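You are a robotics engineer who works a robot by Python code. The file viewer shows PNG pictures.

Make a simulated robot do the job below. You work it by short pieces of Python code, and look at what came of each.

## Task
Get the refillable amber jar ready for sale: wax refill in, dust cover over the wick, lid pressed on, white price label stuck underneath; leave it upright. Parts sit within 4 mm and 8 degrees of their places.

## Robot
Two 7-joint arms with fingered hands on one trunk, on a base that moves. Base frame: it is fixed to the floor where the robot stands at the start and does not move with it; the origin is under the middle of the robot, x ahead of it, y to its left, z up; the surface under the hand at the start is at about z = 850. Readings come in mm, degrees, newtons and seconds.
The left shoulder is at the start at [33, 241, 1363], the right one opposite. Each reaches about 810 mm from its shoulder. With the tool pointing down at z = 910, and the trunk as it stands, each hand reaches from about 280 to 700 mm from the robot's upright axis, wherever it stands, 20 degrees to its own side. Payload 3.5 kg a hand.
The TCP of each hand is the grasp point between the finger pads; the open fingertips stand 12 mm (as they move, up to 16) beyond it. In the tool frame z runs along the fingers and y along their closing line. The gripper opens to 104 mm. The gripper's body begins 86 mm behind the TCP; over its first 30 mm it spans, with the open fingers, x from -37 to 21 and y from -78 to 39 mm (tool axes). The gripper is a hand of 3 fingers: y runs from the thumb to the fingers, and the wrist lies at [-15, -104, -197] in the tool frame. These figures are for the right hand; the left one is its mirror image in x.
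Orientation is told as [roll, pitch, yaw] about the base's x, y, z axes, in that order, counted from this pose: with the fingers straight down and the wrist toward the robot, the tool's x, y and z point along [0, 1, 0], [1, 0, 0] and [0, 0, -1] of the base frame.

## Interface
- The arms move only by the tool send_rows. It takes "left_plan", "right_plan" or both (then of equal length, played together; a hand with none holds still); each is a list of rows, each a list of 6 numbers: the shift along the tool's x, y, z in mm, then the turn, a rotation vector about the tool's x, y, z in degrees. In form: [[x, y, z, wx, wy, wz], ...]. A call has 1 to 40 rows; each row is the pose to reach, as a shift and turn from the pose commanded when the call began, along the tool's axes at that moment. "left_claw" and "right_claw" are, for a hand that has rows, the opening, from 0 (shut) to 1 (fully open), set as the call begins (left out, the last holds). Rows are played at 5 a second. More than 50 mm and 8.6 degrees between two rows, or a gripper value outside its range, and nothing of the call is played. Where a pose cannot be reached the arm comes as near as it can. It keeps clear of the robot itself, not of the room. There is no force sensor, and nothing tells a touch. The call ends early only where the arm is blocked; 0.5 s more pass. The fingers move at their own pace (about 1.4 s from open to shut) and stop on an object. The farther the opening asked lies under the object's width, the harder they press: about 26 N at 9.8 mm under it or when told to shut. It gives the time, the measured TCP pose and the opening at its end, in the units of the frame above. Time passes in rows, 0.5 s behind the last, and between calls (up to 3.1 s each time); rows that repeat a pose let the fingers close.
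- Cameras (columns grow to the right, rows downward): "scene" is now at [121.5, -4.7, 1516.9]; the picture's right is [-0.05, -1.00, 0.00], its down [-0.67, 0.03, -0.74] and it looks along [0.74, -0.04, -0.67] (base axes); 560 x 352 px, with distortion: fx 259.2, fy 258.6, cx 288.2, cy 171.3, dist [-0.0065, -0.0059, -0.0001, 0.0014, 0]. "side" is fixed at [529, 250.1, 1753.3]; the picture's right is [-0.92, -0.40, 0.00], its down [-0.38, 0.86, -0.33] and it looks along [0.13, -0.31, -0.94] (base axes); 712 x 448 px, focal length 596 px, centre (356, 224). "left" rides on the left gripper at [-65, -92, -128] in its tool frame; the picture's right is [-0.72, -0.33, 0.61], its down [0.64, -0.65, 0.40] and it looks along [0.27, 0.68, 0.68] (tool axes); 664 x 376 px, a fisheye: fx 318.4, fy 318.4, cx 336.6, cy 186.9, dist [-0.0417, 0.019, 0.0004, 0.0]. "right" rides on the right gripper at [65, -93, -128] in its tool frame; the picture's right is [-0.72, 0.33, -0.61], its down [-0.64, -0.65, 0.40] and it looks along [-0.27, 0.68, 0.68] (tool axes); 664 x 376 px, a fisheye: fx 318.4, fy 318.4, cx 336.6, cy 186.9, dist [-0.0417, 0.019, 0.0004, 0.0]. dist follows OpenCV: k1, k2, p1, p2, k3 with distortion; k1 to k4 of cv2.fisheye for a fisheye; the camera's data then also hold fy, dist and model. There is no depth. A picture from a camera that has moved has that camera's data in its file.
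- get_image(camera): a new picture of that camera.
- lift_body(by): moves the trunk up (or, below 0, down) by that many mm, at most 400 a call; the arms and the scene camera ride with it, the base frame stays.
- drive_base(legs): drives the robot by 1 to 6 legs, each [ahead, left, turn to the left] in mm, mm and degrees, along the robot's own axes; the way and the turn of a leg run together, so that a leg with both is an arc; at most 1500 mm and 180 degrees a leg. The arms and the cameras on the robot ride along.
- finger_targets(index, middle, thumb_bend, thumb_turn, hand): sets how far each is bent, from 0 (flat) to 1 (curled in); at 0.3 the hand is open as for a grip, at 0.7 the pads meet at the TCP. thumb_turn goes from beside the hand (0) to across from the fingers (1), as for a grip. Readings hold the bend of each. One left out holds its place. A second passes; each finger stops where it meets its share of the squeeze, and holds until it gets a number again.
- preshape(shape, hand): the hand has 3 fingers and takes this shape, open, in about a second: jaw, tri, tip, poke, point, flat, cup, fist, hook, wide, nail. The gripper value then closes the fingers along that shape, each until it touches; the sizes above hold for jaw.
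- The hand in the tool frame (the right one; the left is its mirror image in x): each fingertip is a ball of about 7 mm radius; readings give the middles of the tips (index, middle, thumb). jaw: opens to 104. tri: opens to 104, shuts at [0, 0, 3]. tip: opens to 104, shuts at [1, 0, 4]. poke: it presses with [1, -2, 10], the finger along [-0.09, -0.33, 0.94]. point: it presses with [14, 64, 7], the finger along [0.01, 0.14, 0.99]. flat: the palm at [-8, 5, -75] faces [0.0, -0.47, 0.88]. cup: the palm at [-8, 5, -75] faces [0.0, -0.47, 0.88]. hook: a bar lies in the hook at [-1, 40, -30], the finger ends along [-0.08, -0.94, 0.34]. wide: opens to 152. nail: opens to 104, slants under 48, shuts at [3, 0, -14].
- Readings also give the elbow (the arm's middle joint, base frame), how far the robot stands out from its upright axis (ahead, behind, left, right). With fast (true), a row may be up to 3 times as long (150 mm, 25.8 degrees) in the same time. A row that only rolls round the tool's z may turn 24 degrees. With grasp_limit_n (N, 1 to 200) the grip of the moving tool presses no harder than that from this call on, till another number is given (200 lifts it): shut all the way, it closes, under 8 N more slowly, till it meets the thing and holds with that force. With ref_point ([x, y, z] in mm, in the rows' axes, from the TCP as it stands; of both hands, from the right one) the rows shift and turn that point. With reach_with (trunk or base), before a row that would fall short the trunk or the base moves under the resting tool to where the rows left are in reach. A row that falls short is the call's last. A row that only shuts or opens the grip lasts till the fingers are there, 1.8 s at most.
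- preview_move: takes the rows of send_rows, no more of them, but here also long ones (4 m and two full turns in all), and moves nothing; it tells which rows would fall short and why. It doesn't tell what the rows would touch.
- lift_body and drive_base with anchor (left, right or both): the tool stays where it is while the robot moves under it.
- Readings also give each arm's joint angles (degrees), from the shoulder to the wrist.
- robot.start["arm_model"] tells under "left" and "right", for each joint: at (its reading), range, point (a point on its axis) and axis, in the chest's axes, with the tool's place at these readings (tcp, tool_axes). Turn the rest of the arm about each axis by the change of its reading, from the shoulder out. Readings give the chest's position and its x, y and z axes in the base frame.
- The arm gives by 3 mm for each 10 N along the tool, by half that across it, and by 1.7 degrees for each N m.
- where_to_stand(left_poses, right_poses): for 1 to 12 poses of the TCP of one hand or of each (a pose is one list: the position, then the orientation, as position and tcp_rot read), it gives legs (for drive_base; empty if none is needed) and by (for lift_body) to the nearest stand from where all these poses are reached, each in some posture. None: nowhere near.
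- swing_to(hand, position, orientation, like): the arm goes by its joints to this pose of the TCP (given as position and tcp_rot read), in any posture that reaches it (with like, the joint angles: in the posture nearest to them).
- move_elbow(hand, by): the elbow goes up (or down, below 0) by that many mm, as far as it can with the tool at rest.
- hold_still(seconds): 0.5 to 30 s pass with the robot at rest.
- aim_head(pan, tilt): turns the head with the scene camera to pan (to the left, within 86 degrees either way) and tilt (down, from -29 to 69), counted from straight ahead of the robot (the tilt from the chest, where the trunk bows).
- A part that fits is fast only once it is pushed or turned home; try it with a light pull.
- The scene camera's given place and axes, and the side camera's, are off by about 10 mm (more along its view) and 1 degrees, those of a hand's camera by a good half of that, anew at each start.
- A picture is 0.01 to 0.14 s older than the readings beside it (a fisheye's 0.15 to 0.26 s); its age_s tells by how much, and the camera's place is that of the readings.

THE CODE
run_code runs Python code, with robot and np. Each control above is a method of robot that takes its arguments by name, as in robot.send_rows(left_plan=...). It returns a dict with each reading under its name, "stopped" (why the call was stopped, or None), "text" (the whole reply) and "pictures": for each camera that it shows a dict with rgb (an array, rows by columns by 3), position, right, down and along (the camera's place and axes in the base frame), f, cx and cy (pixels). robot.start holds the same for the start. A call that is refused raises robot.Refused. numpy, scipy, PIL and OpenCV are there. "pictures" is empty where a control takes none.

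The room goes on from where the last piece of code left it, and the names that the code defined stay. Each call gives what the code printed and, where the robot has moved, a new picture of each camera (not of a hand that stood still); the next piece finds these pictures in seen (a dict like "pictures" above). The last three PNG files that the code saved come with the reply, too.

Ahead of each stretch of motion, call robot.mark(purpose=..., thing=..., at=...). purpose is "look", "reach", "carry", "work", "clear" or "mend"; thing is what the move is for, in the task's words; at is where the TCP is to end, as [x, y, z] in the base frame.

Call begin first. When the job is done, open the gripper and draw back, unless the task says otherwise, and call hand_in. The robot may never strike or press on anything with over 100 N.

Request:
begin()

```text
The code runs in /workdir/runs/start0.
time_s: 0.0
left_position: [387.1, 134.5, 1107.8]
left_tcp_rot: [0.0, -0.1, 0.0]
left_grip_width: 103.7
left_shape: jaw
left_bend: [0.3, 0.3, 0.3, 0.97]
left_fingertips: [[-6.7, 58.0, 3.2], [10.9, 58.9, 3.5], [-0.1, -59.2, 1.2]]
left_joint angles: [16.6, -2.2, -20.7, 136.0, -10.8, -115.1, 13.9]
left_elbow: [132.0, 217.0, 1080.6]
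right_position: [444.8, -226.7, 1134.4]
right_tcp_rot: [0.0, 0.0, 0.0]
right_grip_width: 103.4
right_shape: jaw
right_bend: [0.3, 0.3, 0.3, 0.97]
right_fingertips: [[6.0, 58.0, 3.1], [-11.3, 59.4, 4.4], [0.1, -58.3, 2.3]]
right_joint angles: [27.4, 14.8, -8.5, 127.4, 13.7, -112.8, 17.0]
right_elbow: [183.1, -314.9, 1109.3]
trunk travel left (down, up): [-458.0, 296.0]
robot x, y, heading: [4.0, 1.1, -0.1]
stands out: [521.0, 240.0, 296.0, 373.0]
chest position: [13.5, 0.8, 1363.8]
chest axes: [[0.9994, 0.0, -0.0359], [0.0, 1.0, 0.0], [0.0359, 0.0, 0.9994]]
head pan, tilt: [-2.9, 42.0]
at 0 s; pictures: scene, right, left, side
```

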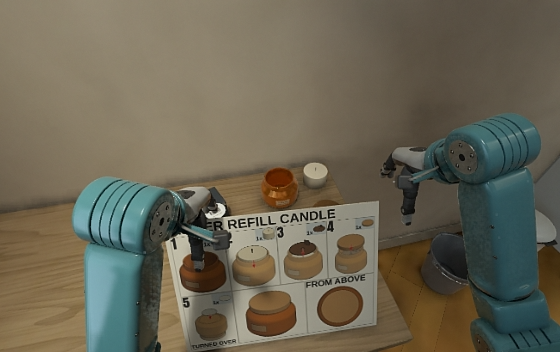

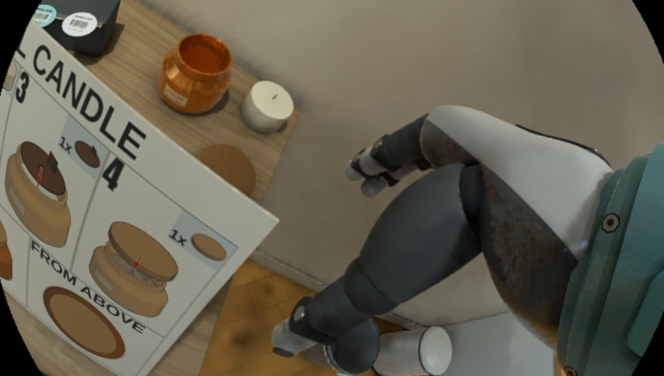

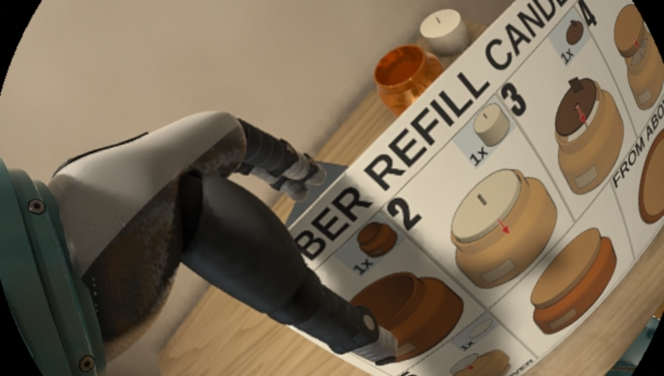

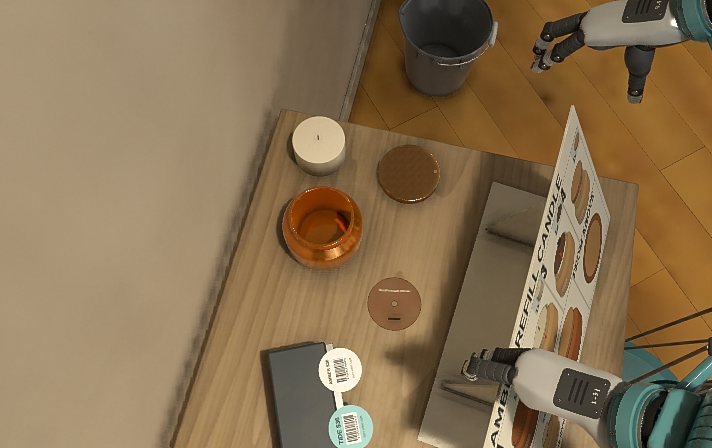

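```python
from PIL import Image
import cv2, json
print(robot.start.keys())
P=robot.start['pictures']
for k,v in P.items():
    print(k,{a:(b if a!='rgb' else b.shape) for a,b in v.items()})
def up(img,box,s,name):
    im=Image.fromarray(img).crop(box); im=im.resize((int(im.width*s),int(im.height*s)),Image.BICUBIC); im.save(name)
up(P['scene']['rgb'],(150,150,410,352),5,'a.png')
up(P['side']['rgb'],(240,90,500,448),3.5,'b.png')
up(P['right']['rgb'],(0,0,330,376),3.2,'c.png')
print(robot.start['arm_model'])
```

```text
dict_keys(['stopped', 'text', 'time_s', 'left_position', 'left_tcp_rot', 'left_grip_width', 'left_shape', 'left_bend', 'left_fingertips', 'left_joint angles', 'left_elbow', 'right_position', 'right_tcp_rot', 'right_grip_width', 'right_shape', 'right_bend', 'right_fingertips', 'right_joint angles', 'right_elbow', 'trunk travel left (down, up)', 'robot x, y, heading', 'stands out', 'chest position', 'chest axes', 'head pan, tilt', 'pictures', 'arm_model'])
scene {'position': array([ 121.5,   -4.7, 1516.9]), 'right': array([-0.0499, -0.9988,  0.    ]), 'down': array([-0.6681,  0.0334, -0.7433]), 'along': array([ 0.7424, -0.0371, -0.6689]), 'f': 259.2, 'cx': 288.2, 'cy': 171.3, 'fy': 258.6, 'dist': array([-0.0065, -0.0059, -0.0001,  0.0014,  0.    ]), 'model': 'radial', 'age_s': 0.035, 'rgb': (352, 560, 3)}
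right {'position': array([ 354. , -161.8, 1262.8]), 'right': array([ 0.3251, -0.7197,  0.6134]), 'down': array([-0.6539, -0.6396, -0.404 ]), 'along': array([ 0.6832, -0.2699, -0.6786]), 'f': 318.4, 'cx': 336.6, 'cy': 186.9, 'fy': 318.4, 'dist': array([-0.0417,  0.019 ,  0.0004,  0.    ]), 'model': 'fisheye', 'age_s': 0.189, 'rgb': (376, 664, 3)}
left {'position': array([ 292.8,   70.7, 1235.7]), 'right': array([-0.3259, -0.7187, -0.6143]), 'down': array([-0.6524,  0.6412, -0.404 ]), 'along': array([ 0.6843,  0.2691, -0.6777]), 'f': 318.4, 'cx': 336.6, 'cy': 186.9, 'fy': 318.4, 'dist': array([-0.0417,  0.019 ,  0.0004,  0.    ]), 'model': 'fisheye', 'age_s': 0.215, 'rgb': (376, 664, 3)}
side {'position': array([ 529. ,  250.1, 1753.3]), 'right': array([-0.9154, -0.4026,  0.    ]), 'down': array([-0.3794,  0.8626, -0.3347]), 'along': array([ 0.1347, -0.3064, -0.9423]), 'f': 596.5, 'cx': 356.0, 'cy': 224.0, 'age_s': 0.023, 'rgb': (448, 712, 3)}
{'left': {'at': [16.57, -2.22, -20.67, 136.01, -10.75, -115.15, 13.86], 'range': [[-66.0, 170.0], [-23.0, 147.0], [-147.0, 147.0], [2.0, 144.0], [-164.0, 164.0], [-115.0, 115.0], [-172.0, 172.0]], 'point': [[20.0, 173.5, 0.0], [20.0, 240.5, 0.0], [45.8, 237.0, -86.7], [131.6, 218.7, -280.8], [192.7, 191.3, -215.4], [271.3, 150.2, -48.2], [306.0, 150.2, -90.9]], 'axis': [[0.0, -1.0, 0.0], [0.9585, 0.0, 0.2852], [-0.285, 0.0387, 0.9578], [-0.3487, -0.9349, -0.066], [-0.4152, 0.2172, -0.8834], [-0.1857, -0.9709, -0.1514], [-0.6298, -0.0006, 0.7768]], 'slides': [False, False, False, False, False, False, False], 'tcp': [382.7, 135.2, -241.6], 'tool_axes': [[-0.0004, 1.0, 0.0005], [0.9994, 0.0004, 0.0355], [0.0355, 0.0005, -0.9994]]}, 'right': {'at': [27.44, 14.84, -8.54, 127.42, 13.69, -112.8, 17.0], 'range': [[-66.0, 170.0], [-23.0, 147.0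], [-147.0, 147.0], [2.0, 144.0], [-164.0, 164.0], [-115.0, 115.0], [-172.0, 172.0]], 'point': [[20.0, -173.5, 0.0], [20.0, -240.5, 0.0], [60.3, -263.7, -77.6], [180.1, -313.6, -246.6], [245.1, -292.9, -182.5], [328.4, -241.9, -20.4], [363.1, -241.9, -63.1]], 'axis': [[0.0, -1.0, 0.0], [-0.8875, 0.0, -0.4608], [0.4455, -0.256, -0.8579], [0.0151, -0.9559, 0.2931], [0.4402, 0.2696, 0.8565], [0.2272, -0.9563, 0.1843], [0.6302, 0.0001, -0.7764]], 'slides': [False, False, False, False, False, False, False], 'tcp': [439.9, -226.8, -213.7], 'tool_axes': [[-0.0001, 1.0, 0.0], [0.9993, 0.0001, 0.0361], [0.0361, 0.0, -0.9993]]}}
at 0 s; pictures: a.png, b.png, c.png
```

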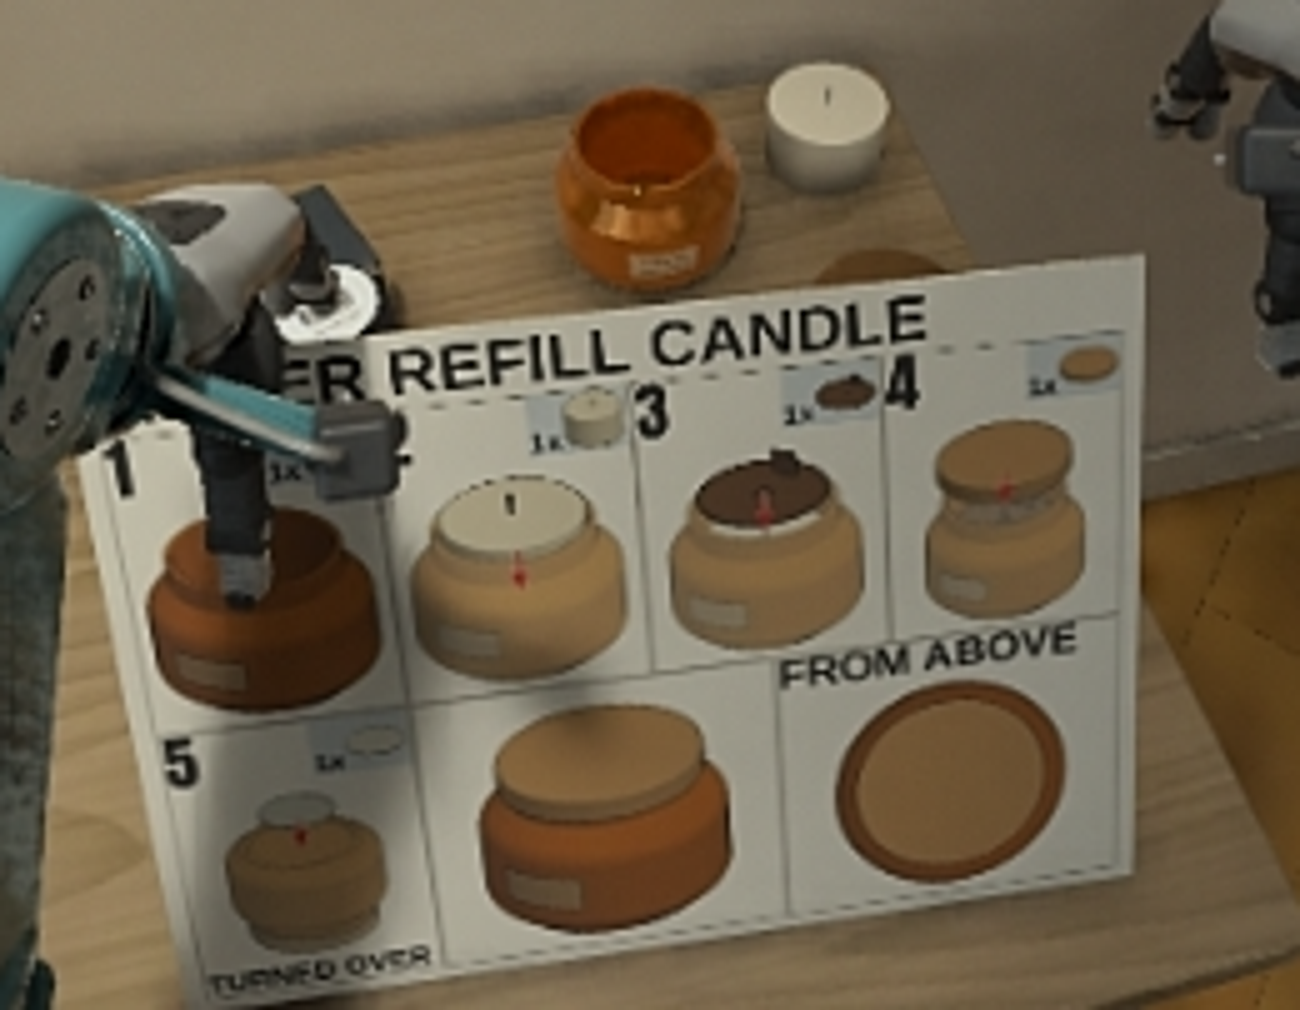

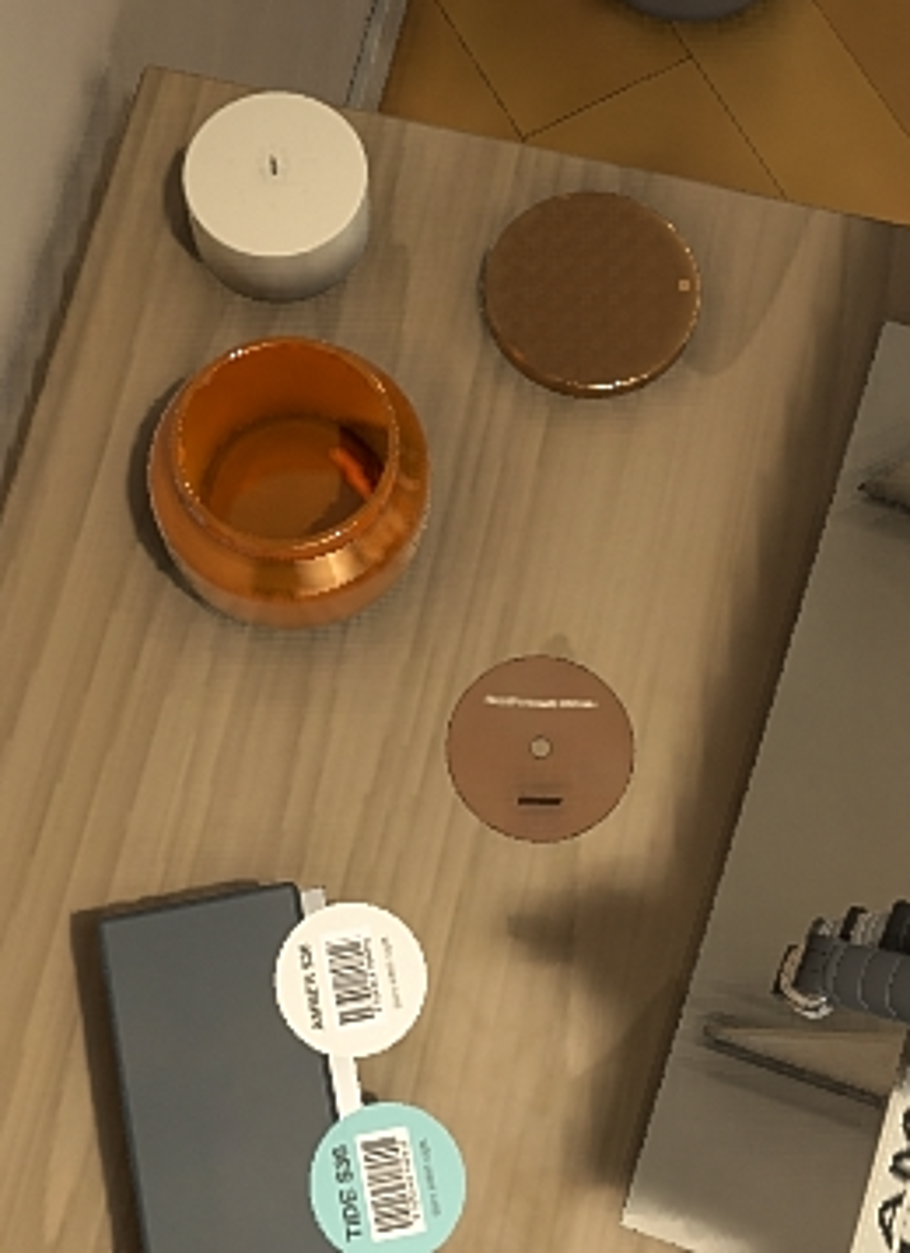

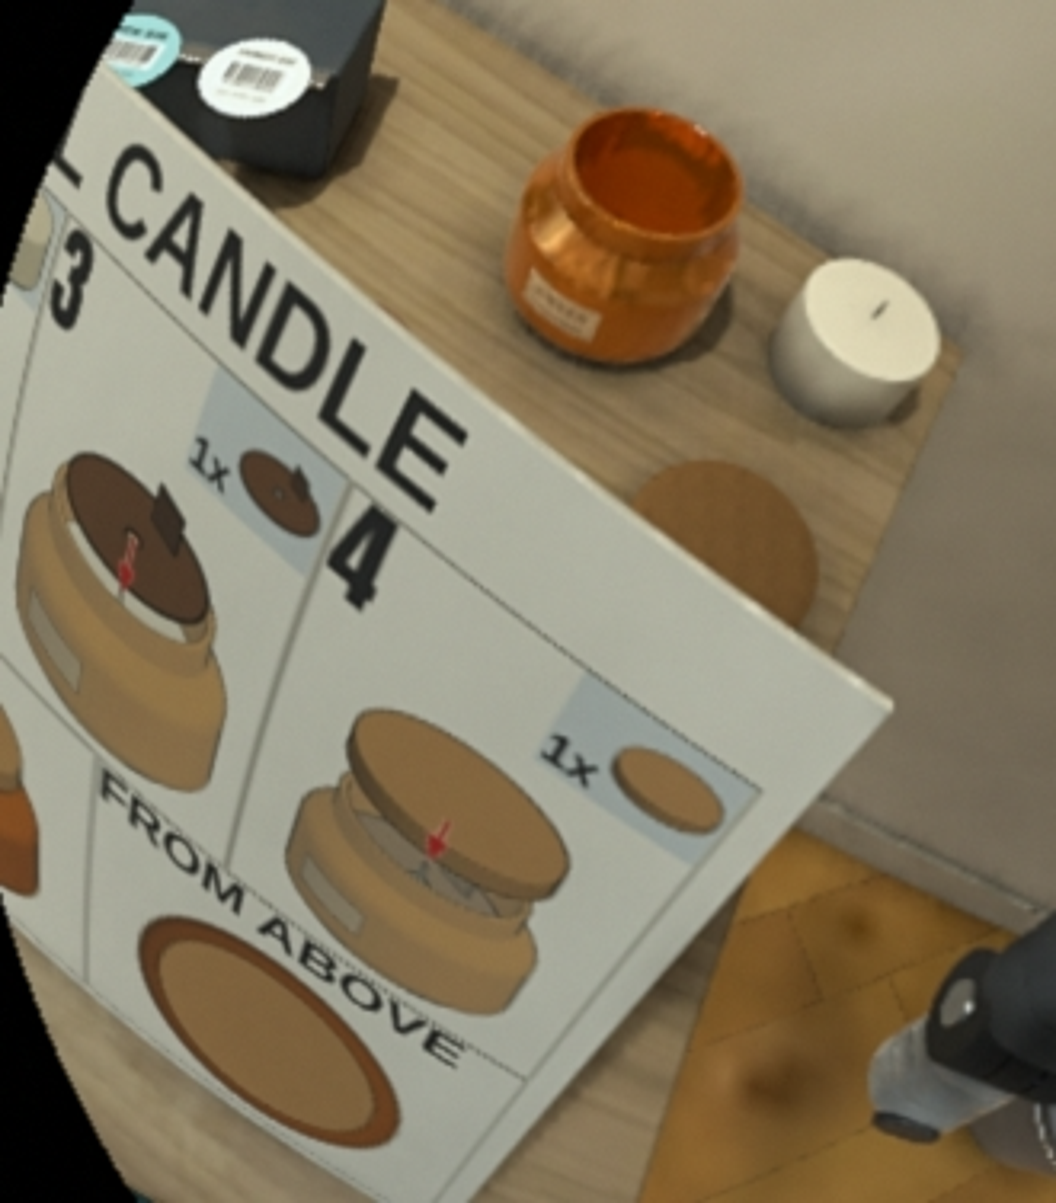

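```python
from scipy.spatial.transform import Rotation as Rot
from scipy.optimize import least_squares
from PIL import ImageDraw
np.set_printoptions(precision=2,suppress=True,linewidth=160)
def camR(c):
    R=np.array([c['right'],c['down'],c['along']],float)
    U,S,Vt=np.linalg.svd(R); return U@Vt
def proj(c,X):
    X=np.atleast_2d(np.array(X,float)); p=(X-c['position'])@camR(c).T
    fx=c['f']; fy=c.get('fy',fx); m=c.get('model')
    if m=='fisheye':
        r=np.hypot(p[:,0],p[:,1]); th=np.arctan2(r,p[:,2]); k=c['dist']
        td=th*(1+k[0]*th**2+k[1]*th**4+k[2]*th**6+k[3]*th**8)
        x=p[:,0]/np.maximum(r,1e-9)*td; y=p[:,1]/np.maximum(r,1e-9)*td
    else:
        x=p[:,0]/p[:,2]; y=p[:,1]/p[:,2]
        if m=='radial':
            k1,k2,p1,p2,k3=c['dist']; r2=x*x+y*y; f=1+k1*r2+k2*r2**2+k3*r2**3
            x,y=x*f+2*p1*x*y+p2*(r2+2*x*x), y*f+p1*(r2+2*y*y)+2*p2*x*y
    return np.stack([fx*x+c['cx'],fy*y+c['cy']],1)
def ray(c,uv):
    uv=np.atleast_2d(np.array(uv,float)); fx=c['f']; fy=c.get('fy',fx); m=c.get('model')
    x=(uv[:,0]-c['cx'])/fx; y=(uv[:,1]-c['cy'])/fy
    if m=='fisheye':
        td=np.hypot(x,y); th=td.copy(); k=c['dist']
        for i in range(20): th=td/(1+k[0]*th**2+k[1]*th**4+k[2]*th**6+k[3]*th**8)
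        s=np.sin(th)/np.maximum(td,1e-9); d=np.stack([x*s,y*s,np.cos(th)],1)
    else:
        if m=='radial':
            K=np.array([[fx,0,c['cx']],[0,fy,c['cy']],[0,0,1.]])
            u=cv2.undistortPoints(uv.reshape(-1,1,2),K,np.array(c['dist'],float)).reshape(-1,2); x,y=u[:,0],u[:,1]
        d=np.stack([x,y,np.ones_like(x)],1); d/=np.linalg.norm(d,axis=1)[:,None]
    return d@camR(c)
def onz(c,uv,z):
    d=ray(c,uv); t=(z-c['position'][2])/d[:,2]; return c['position']+d*t[:,None]
def tri(obs):
    A=np.zeros((3,3)); b=np.zeros(3)
    for c,uv in obs:
        d=ray(c,uv)[0]; M=np.eye(3)-np.outer(d,d); A+=M; b+=M@c['position']
    X=np.linalg.solve(A,b)
    return X,[ (proj(c,X)[0]-np.array(uv)).round(1).tolist() for c,uv in obs]
def zoom(c,box,s,name,pts=None,grid=10,curves=None,gain=1.0):
    img=c['rgb'] if isinstance(c,dict) else c
    if gain!=1: img=(255*(img/255.)**(1/gain)).astype(np.uint8)
    im=Image.fromarray(img).crop(box); im=im.resize((int(im.width*s),int(im.height*s)),Image.BICUBIC)
    d=ImageDraw.Draw(im)
    T=lambda u,v:((u+.5-box[0])*s,(v+.5-box[1])*s)
    if grid:
        for u in range((box[0]//grid+1)*grid,box[2],grid):
            x,_=T(u,0); d.line([(x,0),(x,8)],fill=(0,255,255)); d.text((x+2,8),str(u),fill=(0,255,255))
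        for v in range((box[1]//grid+1)*grid,box[3],grid):
            _,y=T(0,v); d.line([(0,y),(8,y)],fill=(0,255,255)); d.text((10,y-5),str(v),fill=(0,255,255))
    if pts is not None:
        for u,v in pts:
            x,y=T(u,v); d.line([(x-4,y),(x+4,y)],fill=(0,255,0)); d.line([(x,y-4),(x,y+4)],fill=(0,255,0))
    if curves is not None:
        for cv in curves:
            for u,v in cv:
                x,y=T(u,v); d.ellipse([x-1,y-1,x+1,y+1],fill=(0,255,0))
    if name: im.save(name)
    return im
P0=P
zoom(P['side'],(270,100,450,280),6,'a.png')
zoom(P['side'],(250,265,440,448),6,'b.png')
zoom(P['right'],(140,20,310,200),6,'c.png')
```

```text
at 0 s; pictures: a.png, b.png, c.png
```

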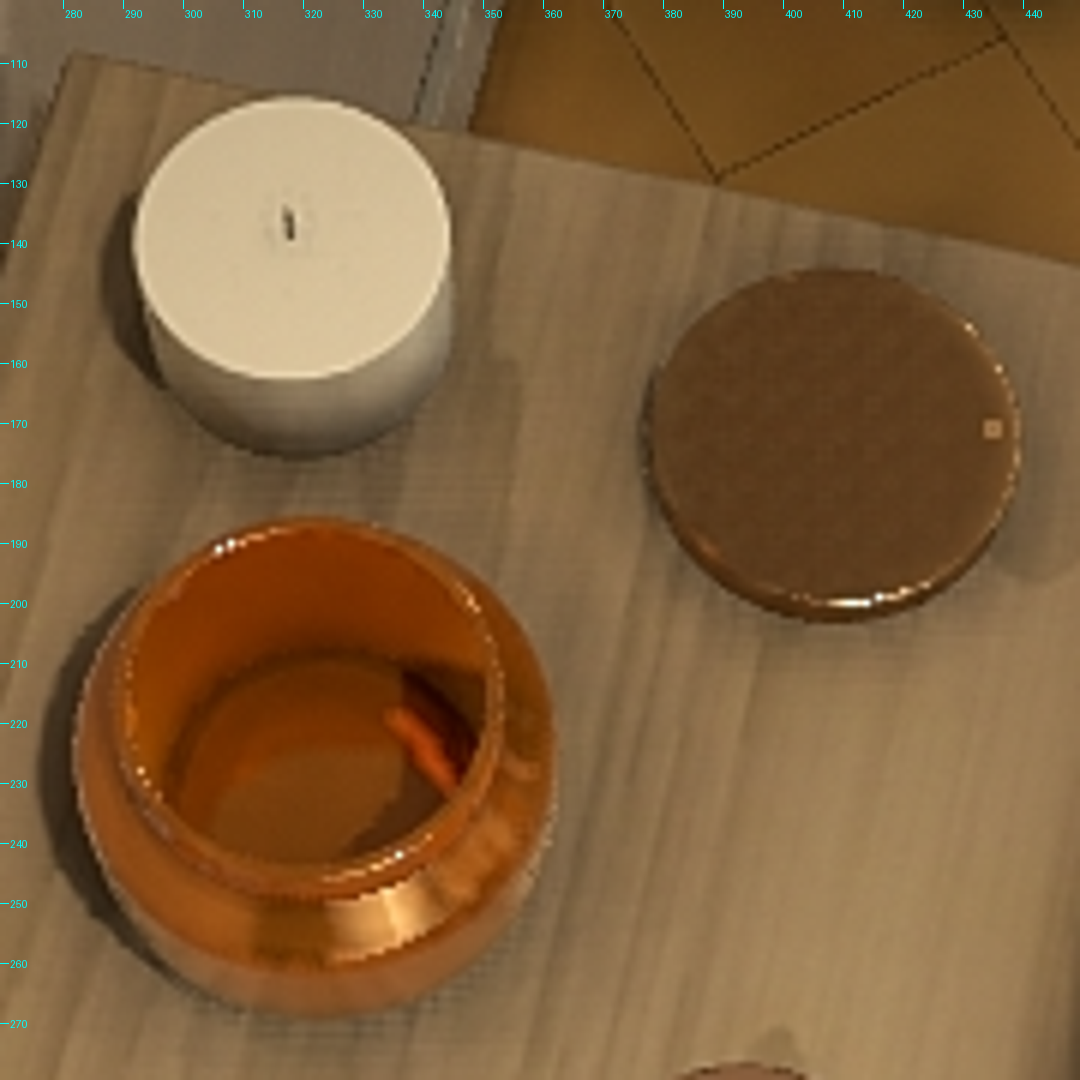

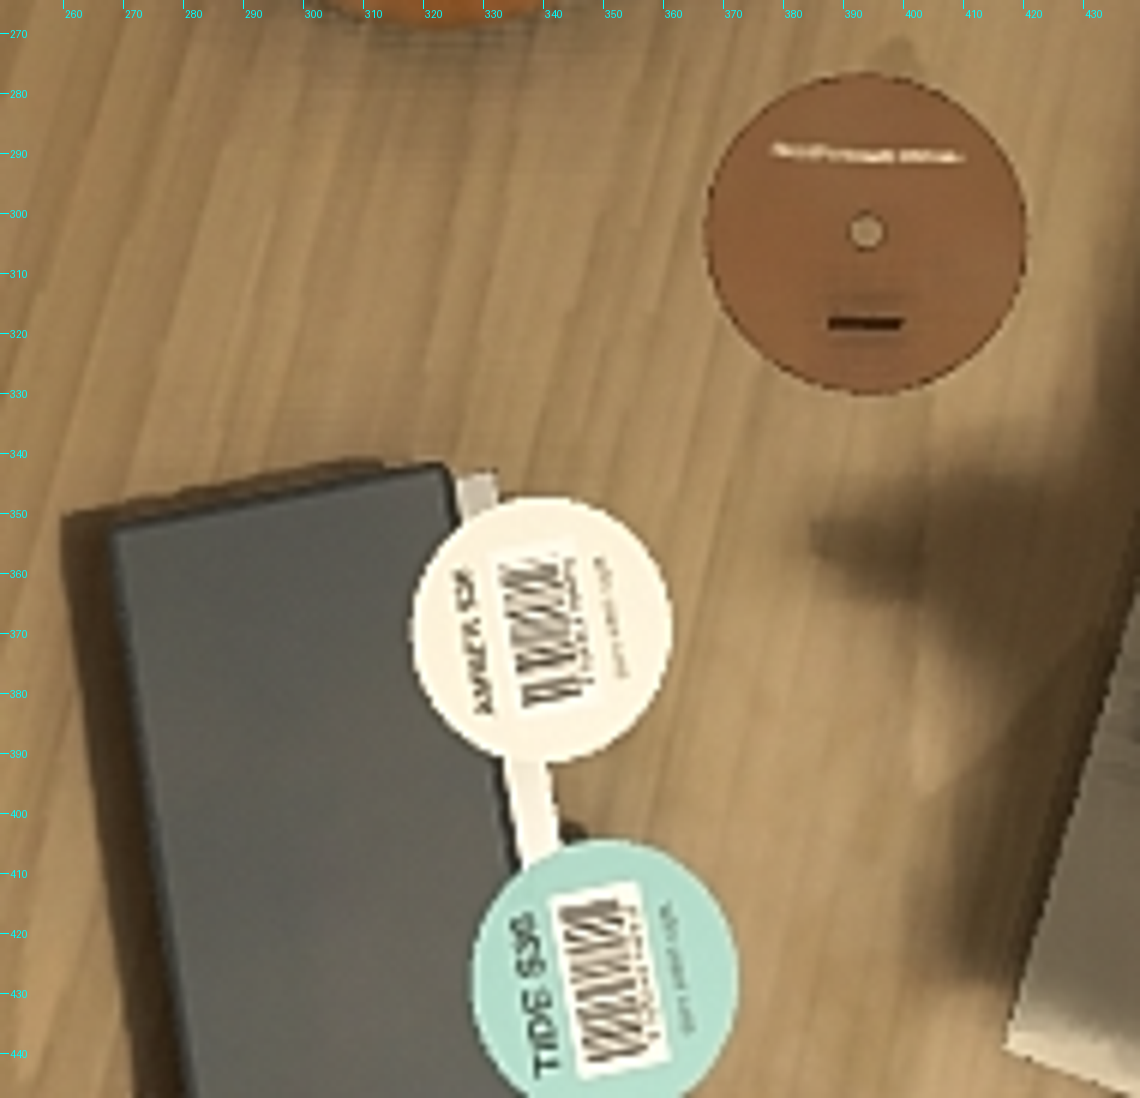

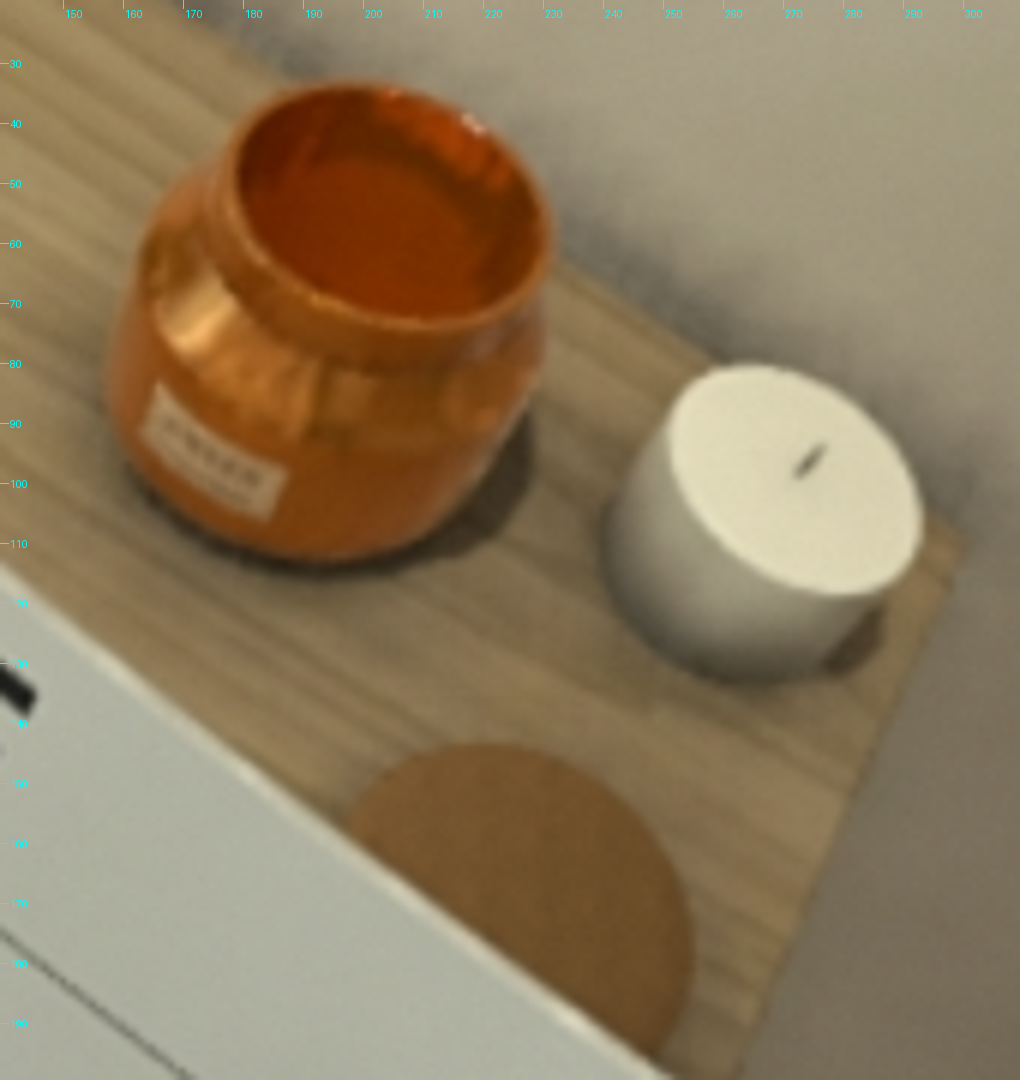

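```python
zoom(P['scene'],(190,150,390,240),6,'a.png')
zoom(P['left'],(280,0,500,220),5,'b.png')
zoom(P['right'],(0,0,160,100),7,'c.png')
```

```text
at 0 s; pictures: a.png, b.png, c.png
```

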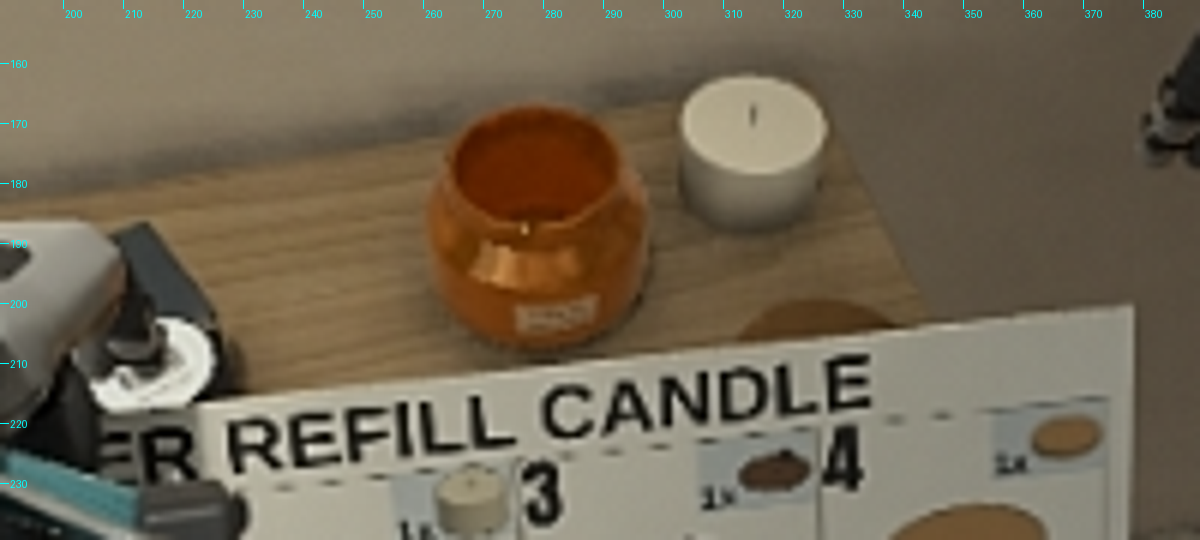

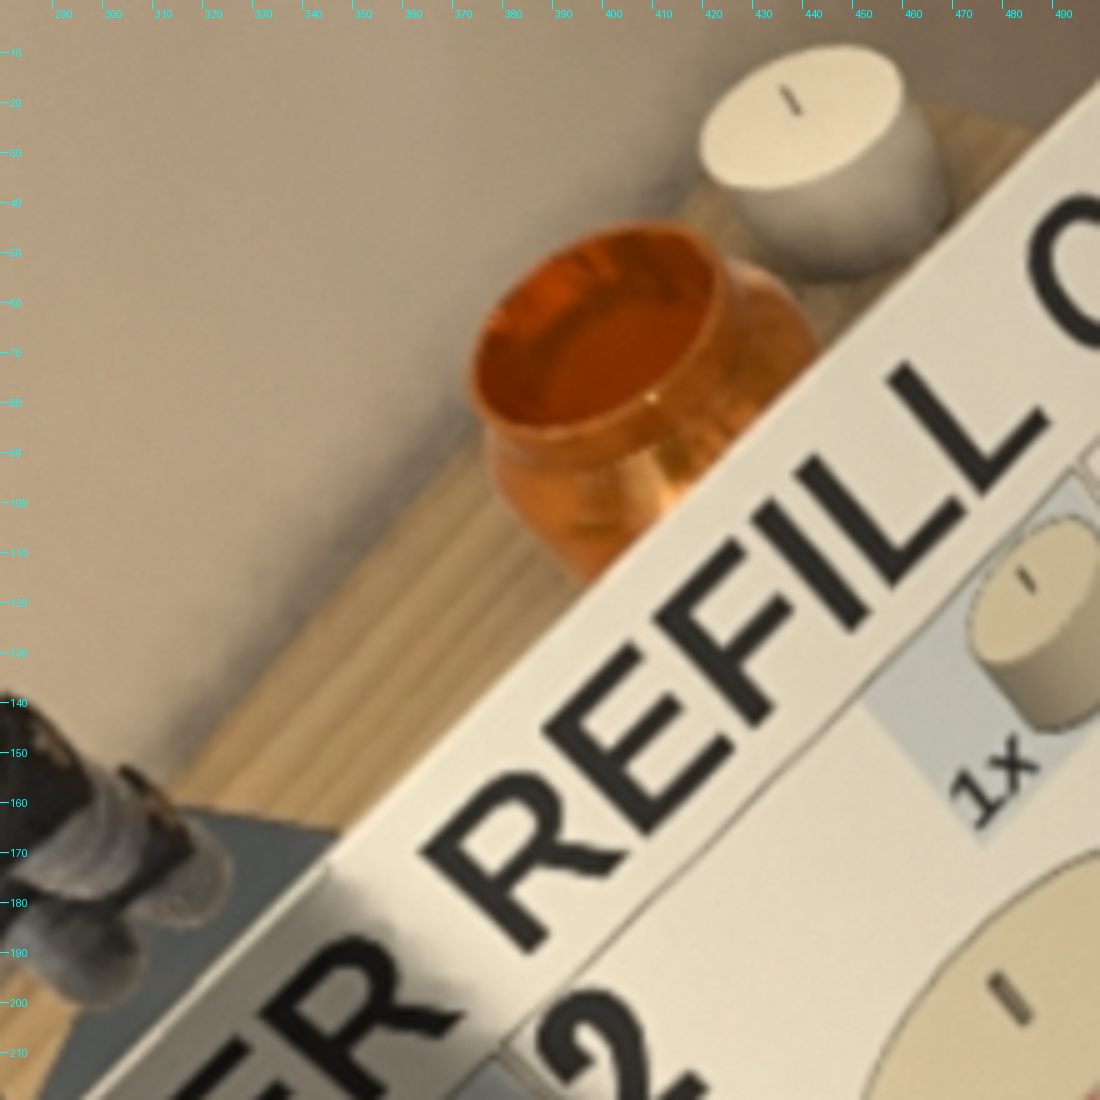

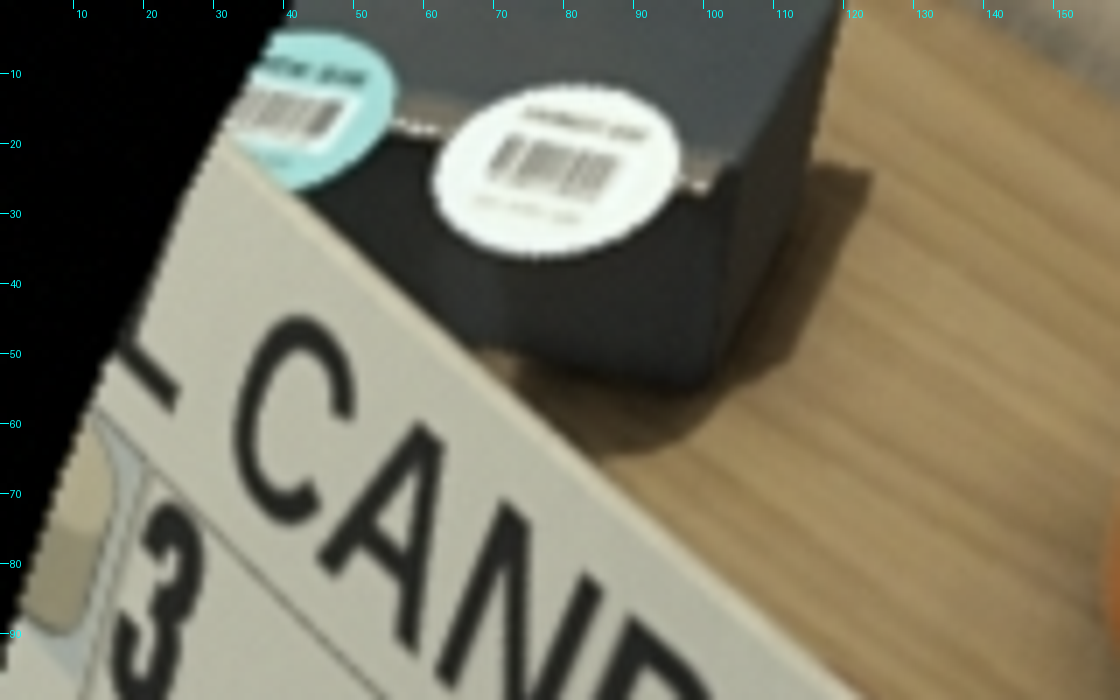

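```python
zoom(P['side'],(400,80,712,448),3,'a.png',grid=20)
zoom(P['scene'],(130,180,430,352),4,'b.png',grid=20)
zoom(P['left'],(280,0,664,376),3,'c.png',grid=20)
```

```text
at 0 s; pictures: a.png, b.png, c.png
```

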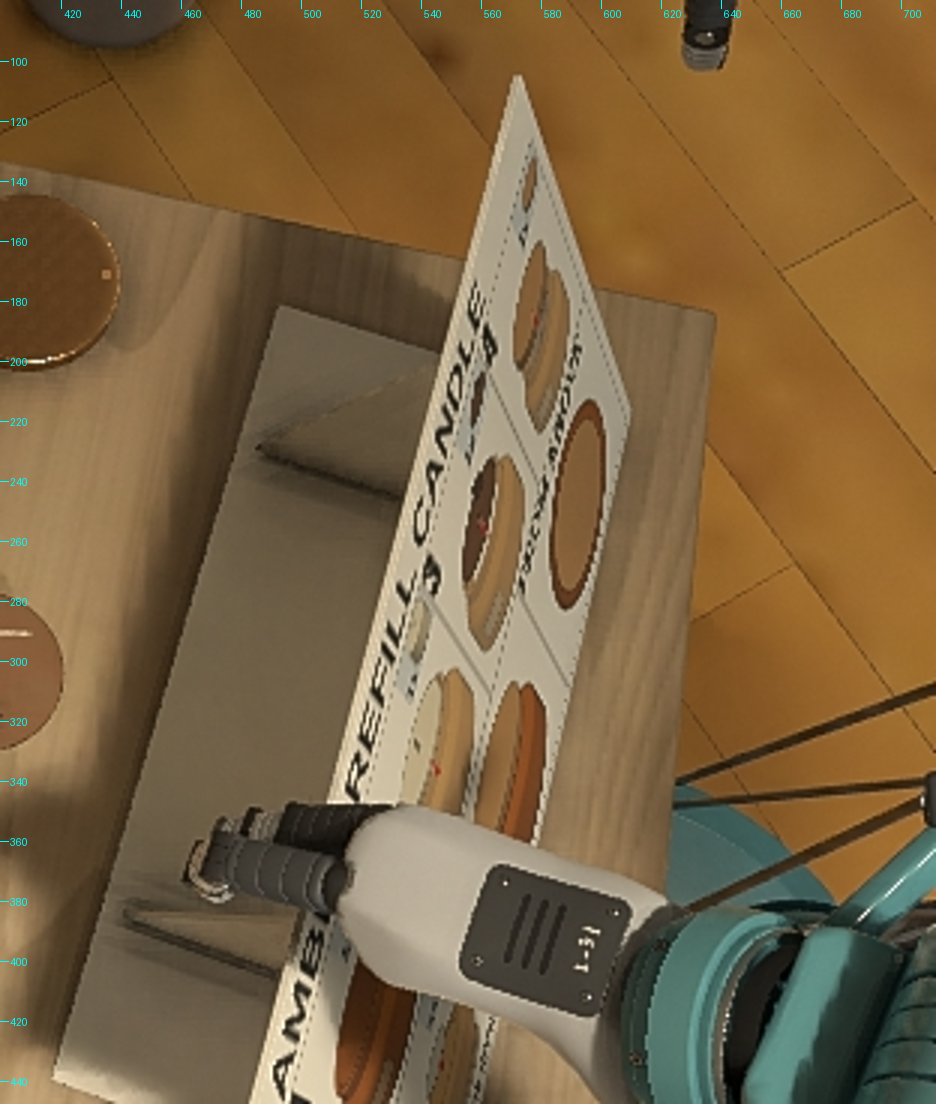

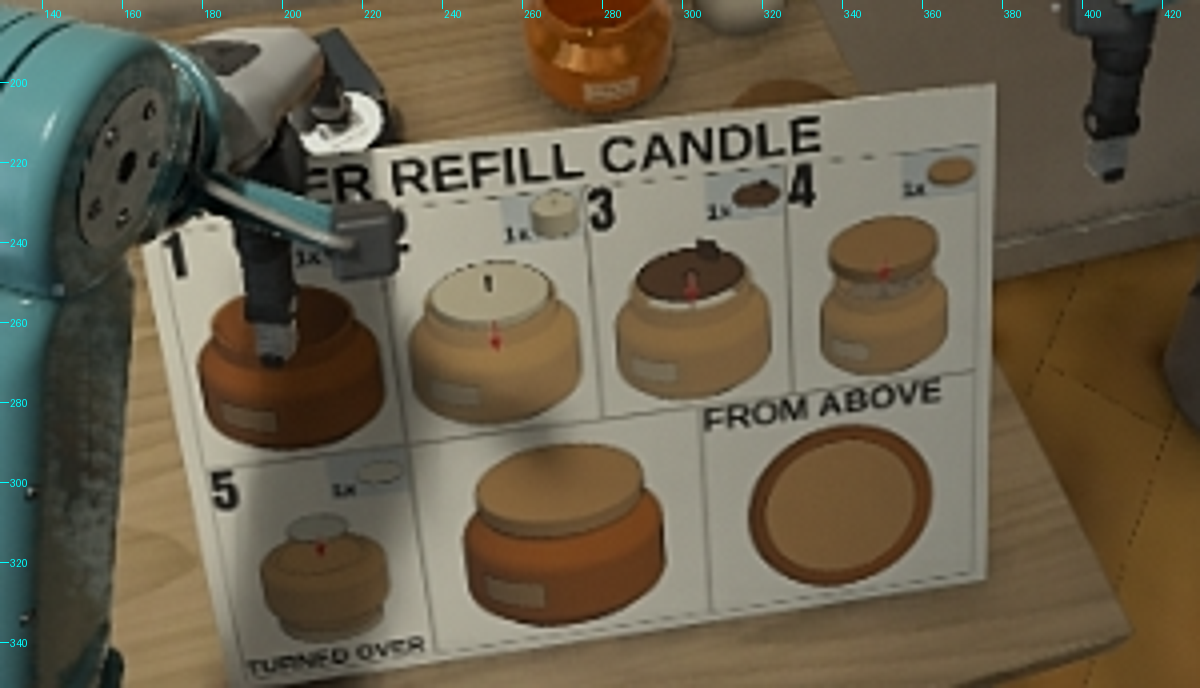

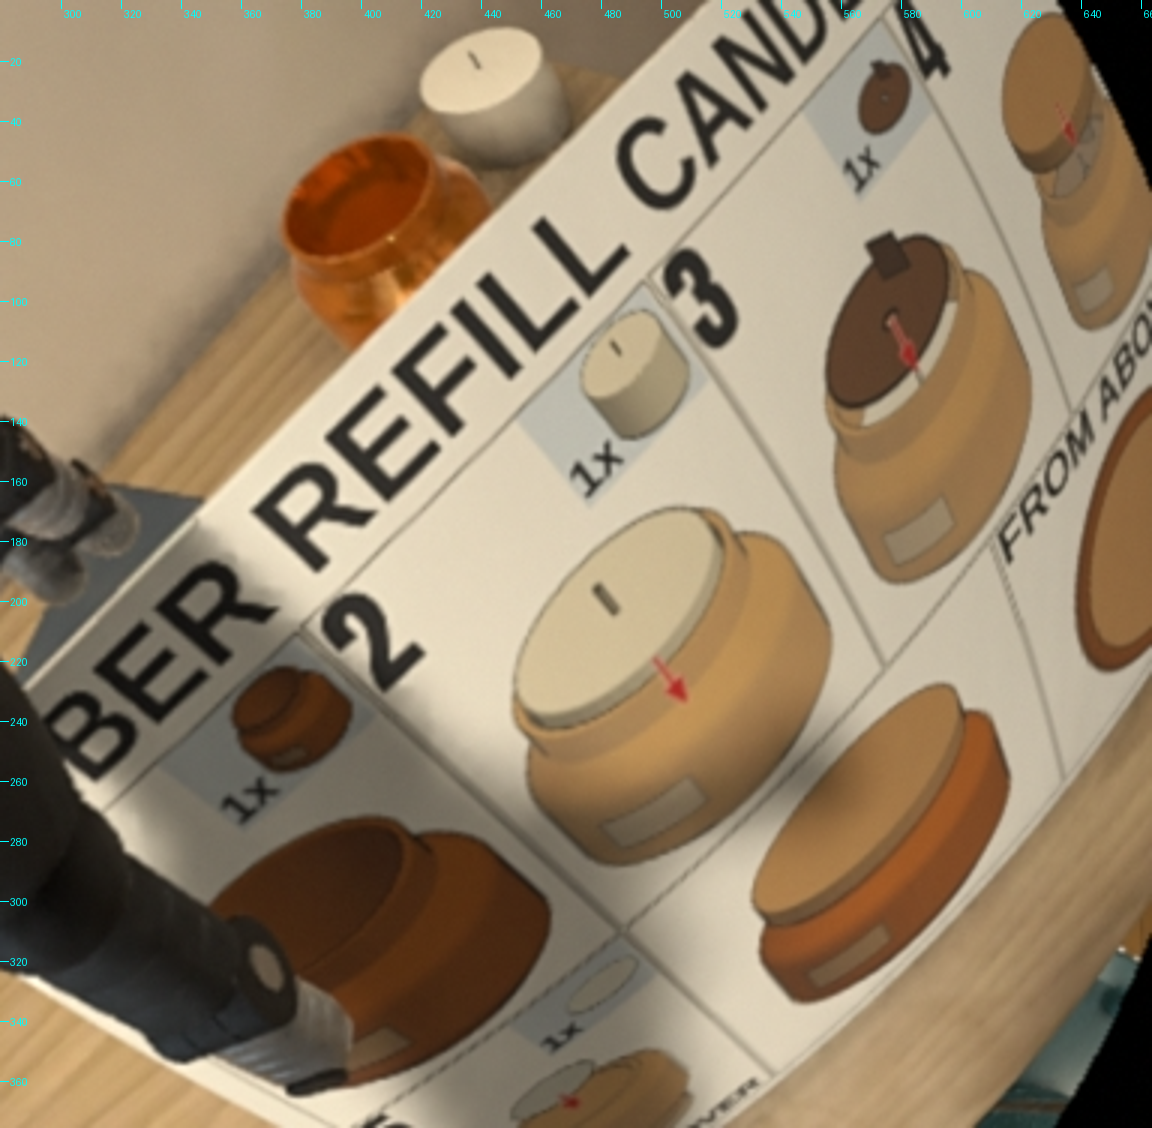

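```python
S,C,Rr,L=P['side'],P['scene'],P['right'],P['left']
pts={
'wickbase':[(S,(317.6,139)),(C,(315,170)),(Rr,(272.2,99)),(L,(439.4,22.3))],
'wicktop':[(S,(317.3,134)),(C,(315,166.5)),(Rr,(276.8,93.5)),(L,(436,16.7))],
'tablefar':[(S,(281,108.5)),(Rr,(301,109))],
'cardTR':[(S,(572.5,104.5)),(C,(378.3,200.3)),(Rr,(278.3,220))],
'cardBR':[(S,(610,216)),(C,(376,324))],
'tablenear':[(S,(638,184)),(C,(411.5,338))],
'label':[(S,(339.5,369.3)),(Rr,(79,23.7))],
'dispBR':[(S,(268,352.5)),(C,(213.7,186.5))],
'dispFR':[(S,(323.5,342)),(Rr,(104.5,23.5))],
'rim':[(S,(321.3,216.3)),(C,(278.7,177.2)),(Rr,(204.5,53.5)),(L,(398.8,65.5))],
}
for k,v in pts.items():
    print(k,*tri(v))
for k,uv in dict(cover=(393.8,303),lid=(408.5,172),tab=(393.7,318.3),base1=(492,181.5),base2=(417,439)).items():
    print(k,onz(S,uv,850))
```

```text
wickbase [ 765.14 -125.98  916.31] [[-2.9, -0.3], [-0.7, 4.9], [1.6, -3.2], [-0.5, -5.4]]
wicktop [ 765.14 -125.87  931.5 ] [[-3.3, 0.1], [-0.4, 5.1], [1.4, -3.2], [-0.9, -5.9]]
tablefar [ 857.06 -178.72  861.49] [[0.0, 0.5], [0.4, 0.0]]
cardTR [ 442.88 -192.98 1137.05] [[1.2, -1.7], [-0.8, 2.8], [5.8, -7.4]]
cardBR [ 302.73 -198.52  901.39] [[0.2, -2.5], [-1.5, 0.9]]
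tablenear [ 275.04 -268.84  895.5 ] [[0.1, -1.0], [-0.7, 0.4]]
label [586.69 179.61 927.92] [[-1.6, -2.2], [-2.2, 0.4]]
dispBR [678.68 197.24 960.15] [[-0.1, -4.4], [-1.8, 0.8]]
dispFR [621.47 155.02 926.9 ] [[-1.2, -2.0], [-2.0, 0.3]]
rim [699.68  -1.82 950.23] [[-3.5, -1.5], [-0.7, 5.3], [0.1, -3.8], [-0.4, -6.5]]
cover [[553.24  50.83 850.  ]]
lid [[ 615.29 -162.42  850.  ]]
tab [[544.33  72.69 850.  ]]
base1 [[ 482.83 -201.94  850.  ]]
base2 [[447.74 218.95 850.  ]]
at 0 s; pictures: none, as the robot has not moved
```

```python
R0=np.array([[0,1,0],[1,0,0],[0,0,-1.]]).T
def rpy2R(r): return Rot.from_euler('xyz',r,degrees=True).as_matrix()@R0
def R2rpy(R): return Rot.from_matrix(R@R0.T).as_euler('xyz',degrees=True)
def pose(st,h): return np.array(st[h+'_position'],float), rpy2R(st[h+'_tcp_rot'])
def tips(st,h):
    p,R=pose(st,h); return p+np.array(st[h+'_fingertips'])@R.T
st0=robot.start
tl,tr=tips(st0,'left'),tips(st0,'right')
print(tl,tr)
for n,c in P.items(): print(n,proj(c,tl),proj(c,tr))
a=zoom(S,(515,0,665,115),7,'a.png',pts=proj(S,tr))
b1=zoom(S,(450,335,530,395),7,None,pts=proj(S,tl))
b2=zoom(C,(370,140,440,235),7,None,pts=proj(C,tr))
b3=zoom(C,(180,180,240,280),7,None,pts=proj(C,tl))
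def cat(ims,name):
    W=sum(i.width for i in ims); H=max(i.height for i in ims); o=Image.new('RGB',(W,H)); x=0
    for i in ims: o.paste(i,(x,0)); x+=i.width
    o.save(name)
cat([b1,b2,b3],'b.png')
cat([zoom(Rr,(250,120,420,376),4,None,pts=proj(Rr,tr),gain=1.4),zoom(L,(250,120,420,376),4,None,pts=proj(L,tl),gain=1.4)],'c.png')
```

```text
[[ 445.11  127.8  1104.7 ]
 [ 446.01  145.4  1104.4 ]
 [ 327.9   134.4  1106.5 ]] [[ 502.8 -220.7 1131.3]
 [ 504.2 -238.  1130. ]
 [ 386.5 -226.6 1132.1]]
scene [[213.06 219.1 ]
 [204.21 219.17]
 [197.09 276.06]] [[381.12 182.92]
 [388.77 182.61]
 [405.03 228.06]]
right [[  -4.7   -37.02]
 [  -9.46  -44.33]
 [-135.56   24.45]] [[352.12 176.9 ]
 [369.6  193.1 ]
 [285.76 348.45]]
left [[321.06 171.92]
 [302.59 188.38]
 [385.89 342.98]] [[ 556.87 -115.58]
 [ 564.21 -119.32]
 [ 675.48 -101.36]]
side [[473.94 358.23]
 [467.41 373.38]
 [578.67 410.31]] [[531.22  69.73]
 [534.24  58.93]
 [625.96  99.03]]
at 0 s; pictures: a.png, b.png, c.png
```

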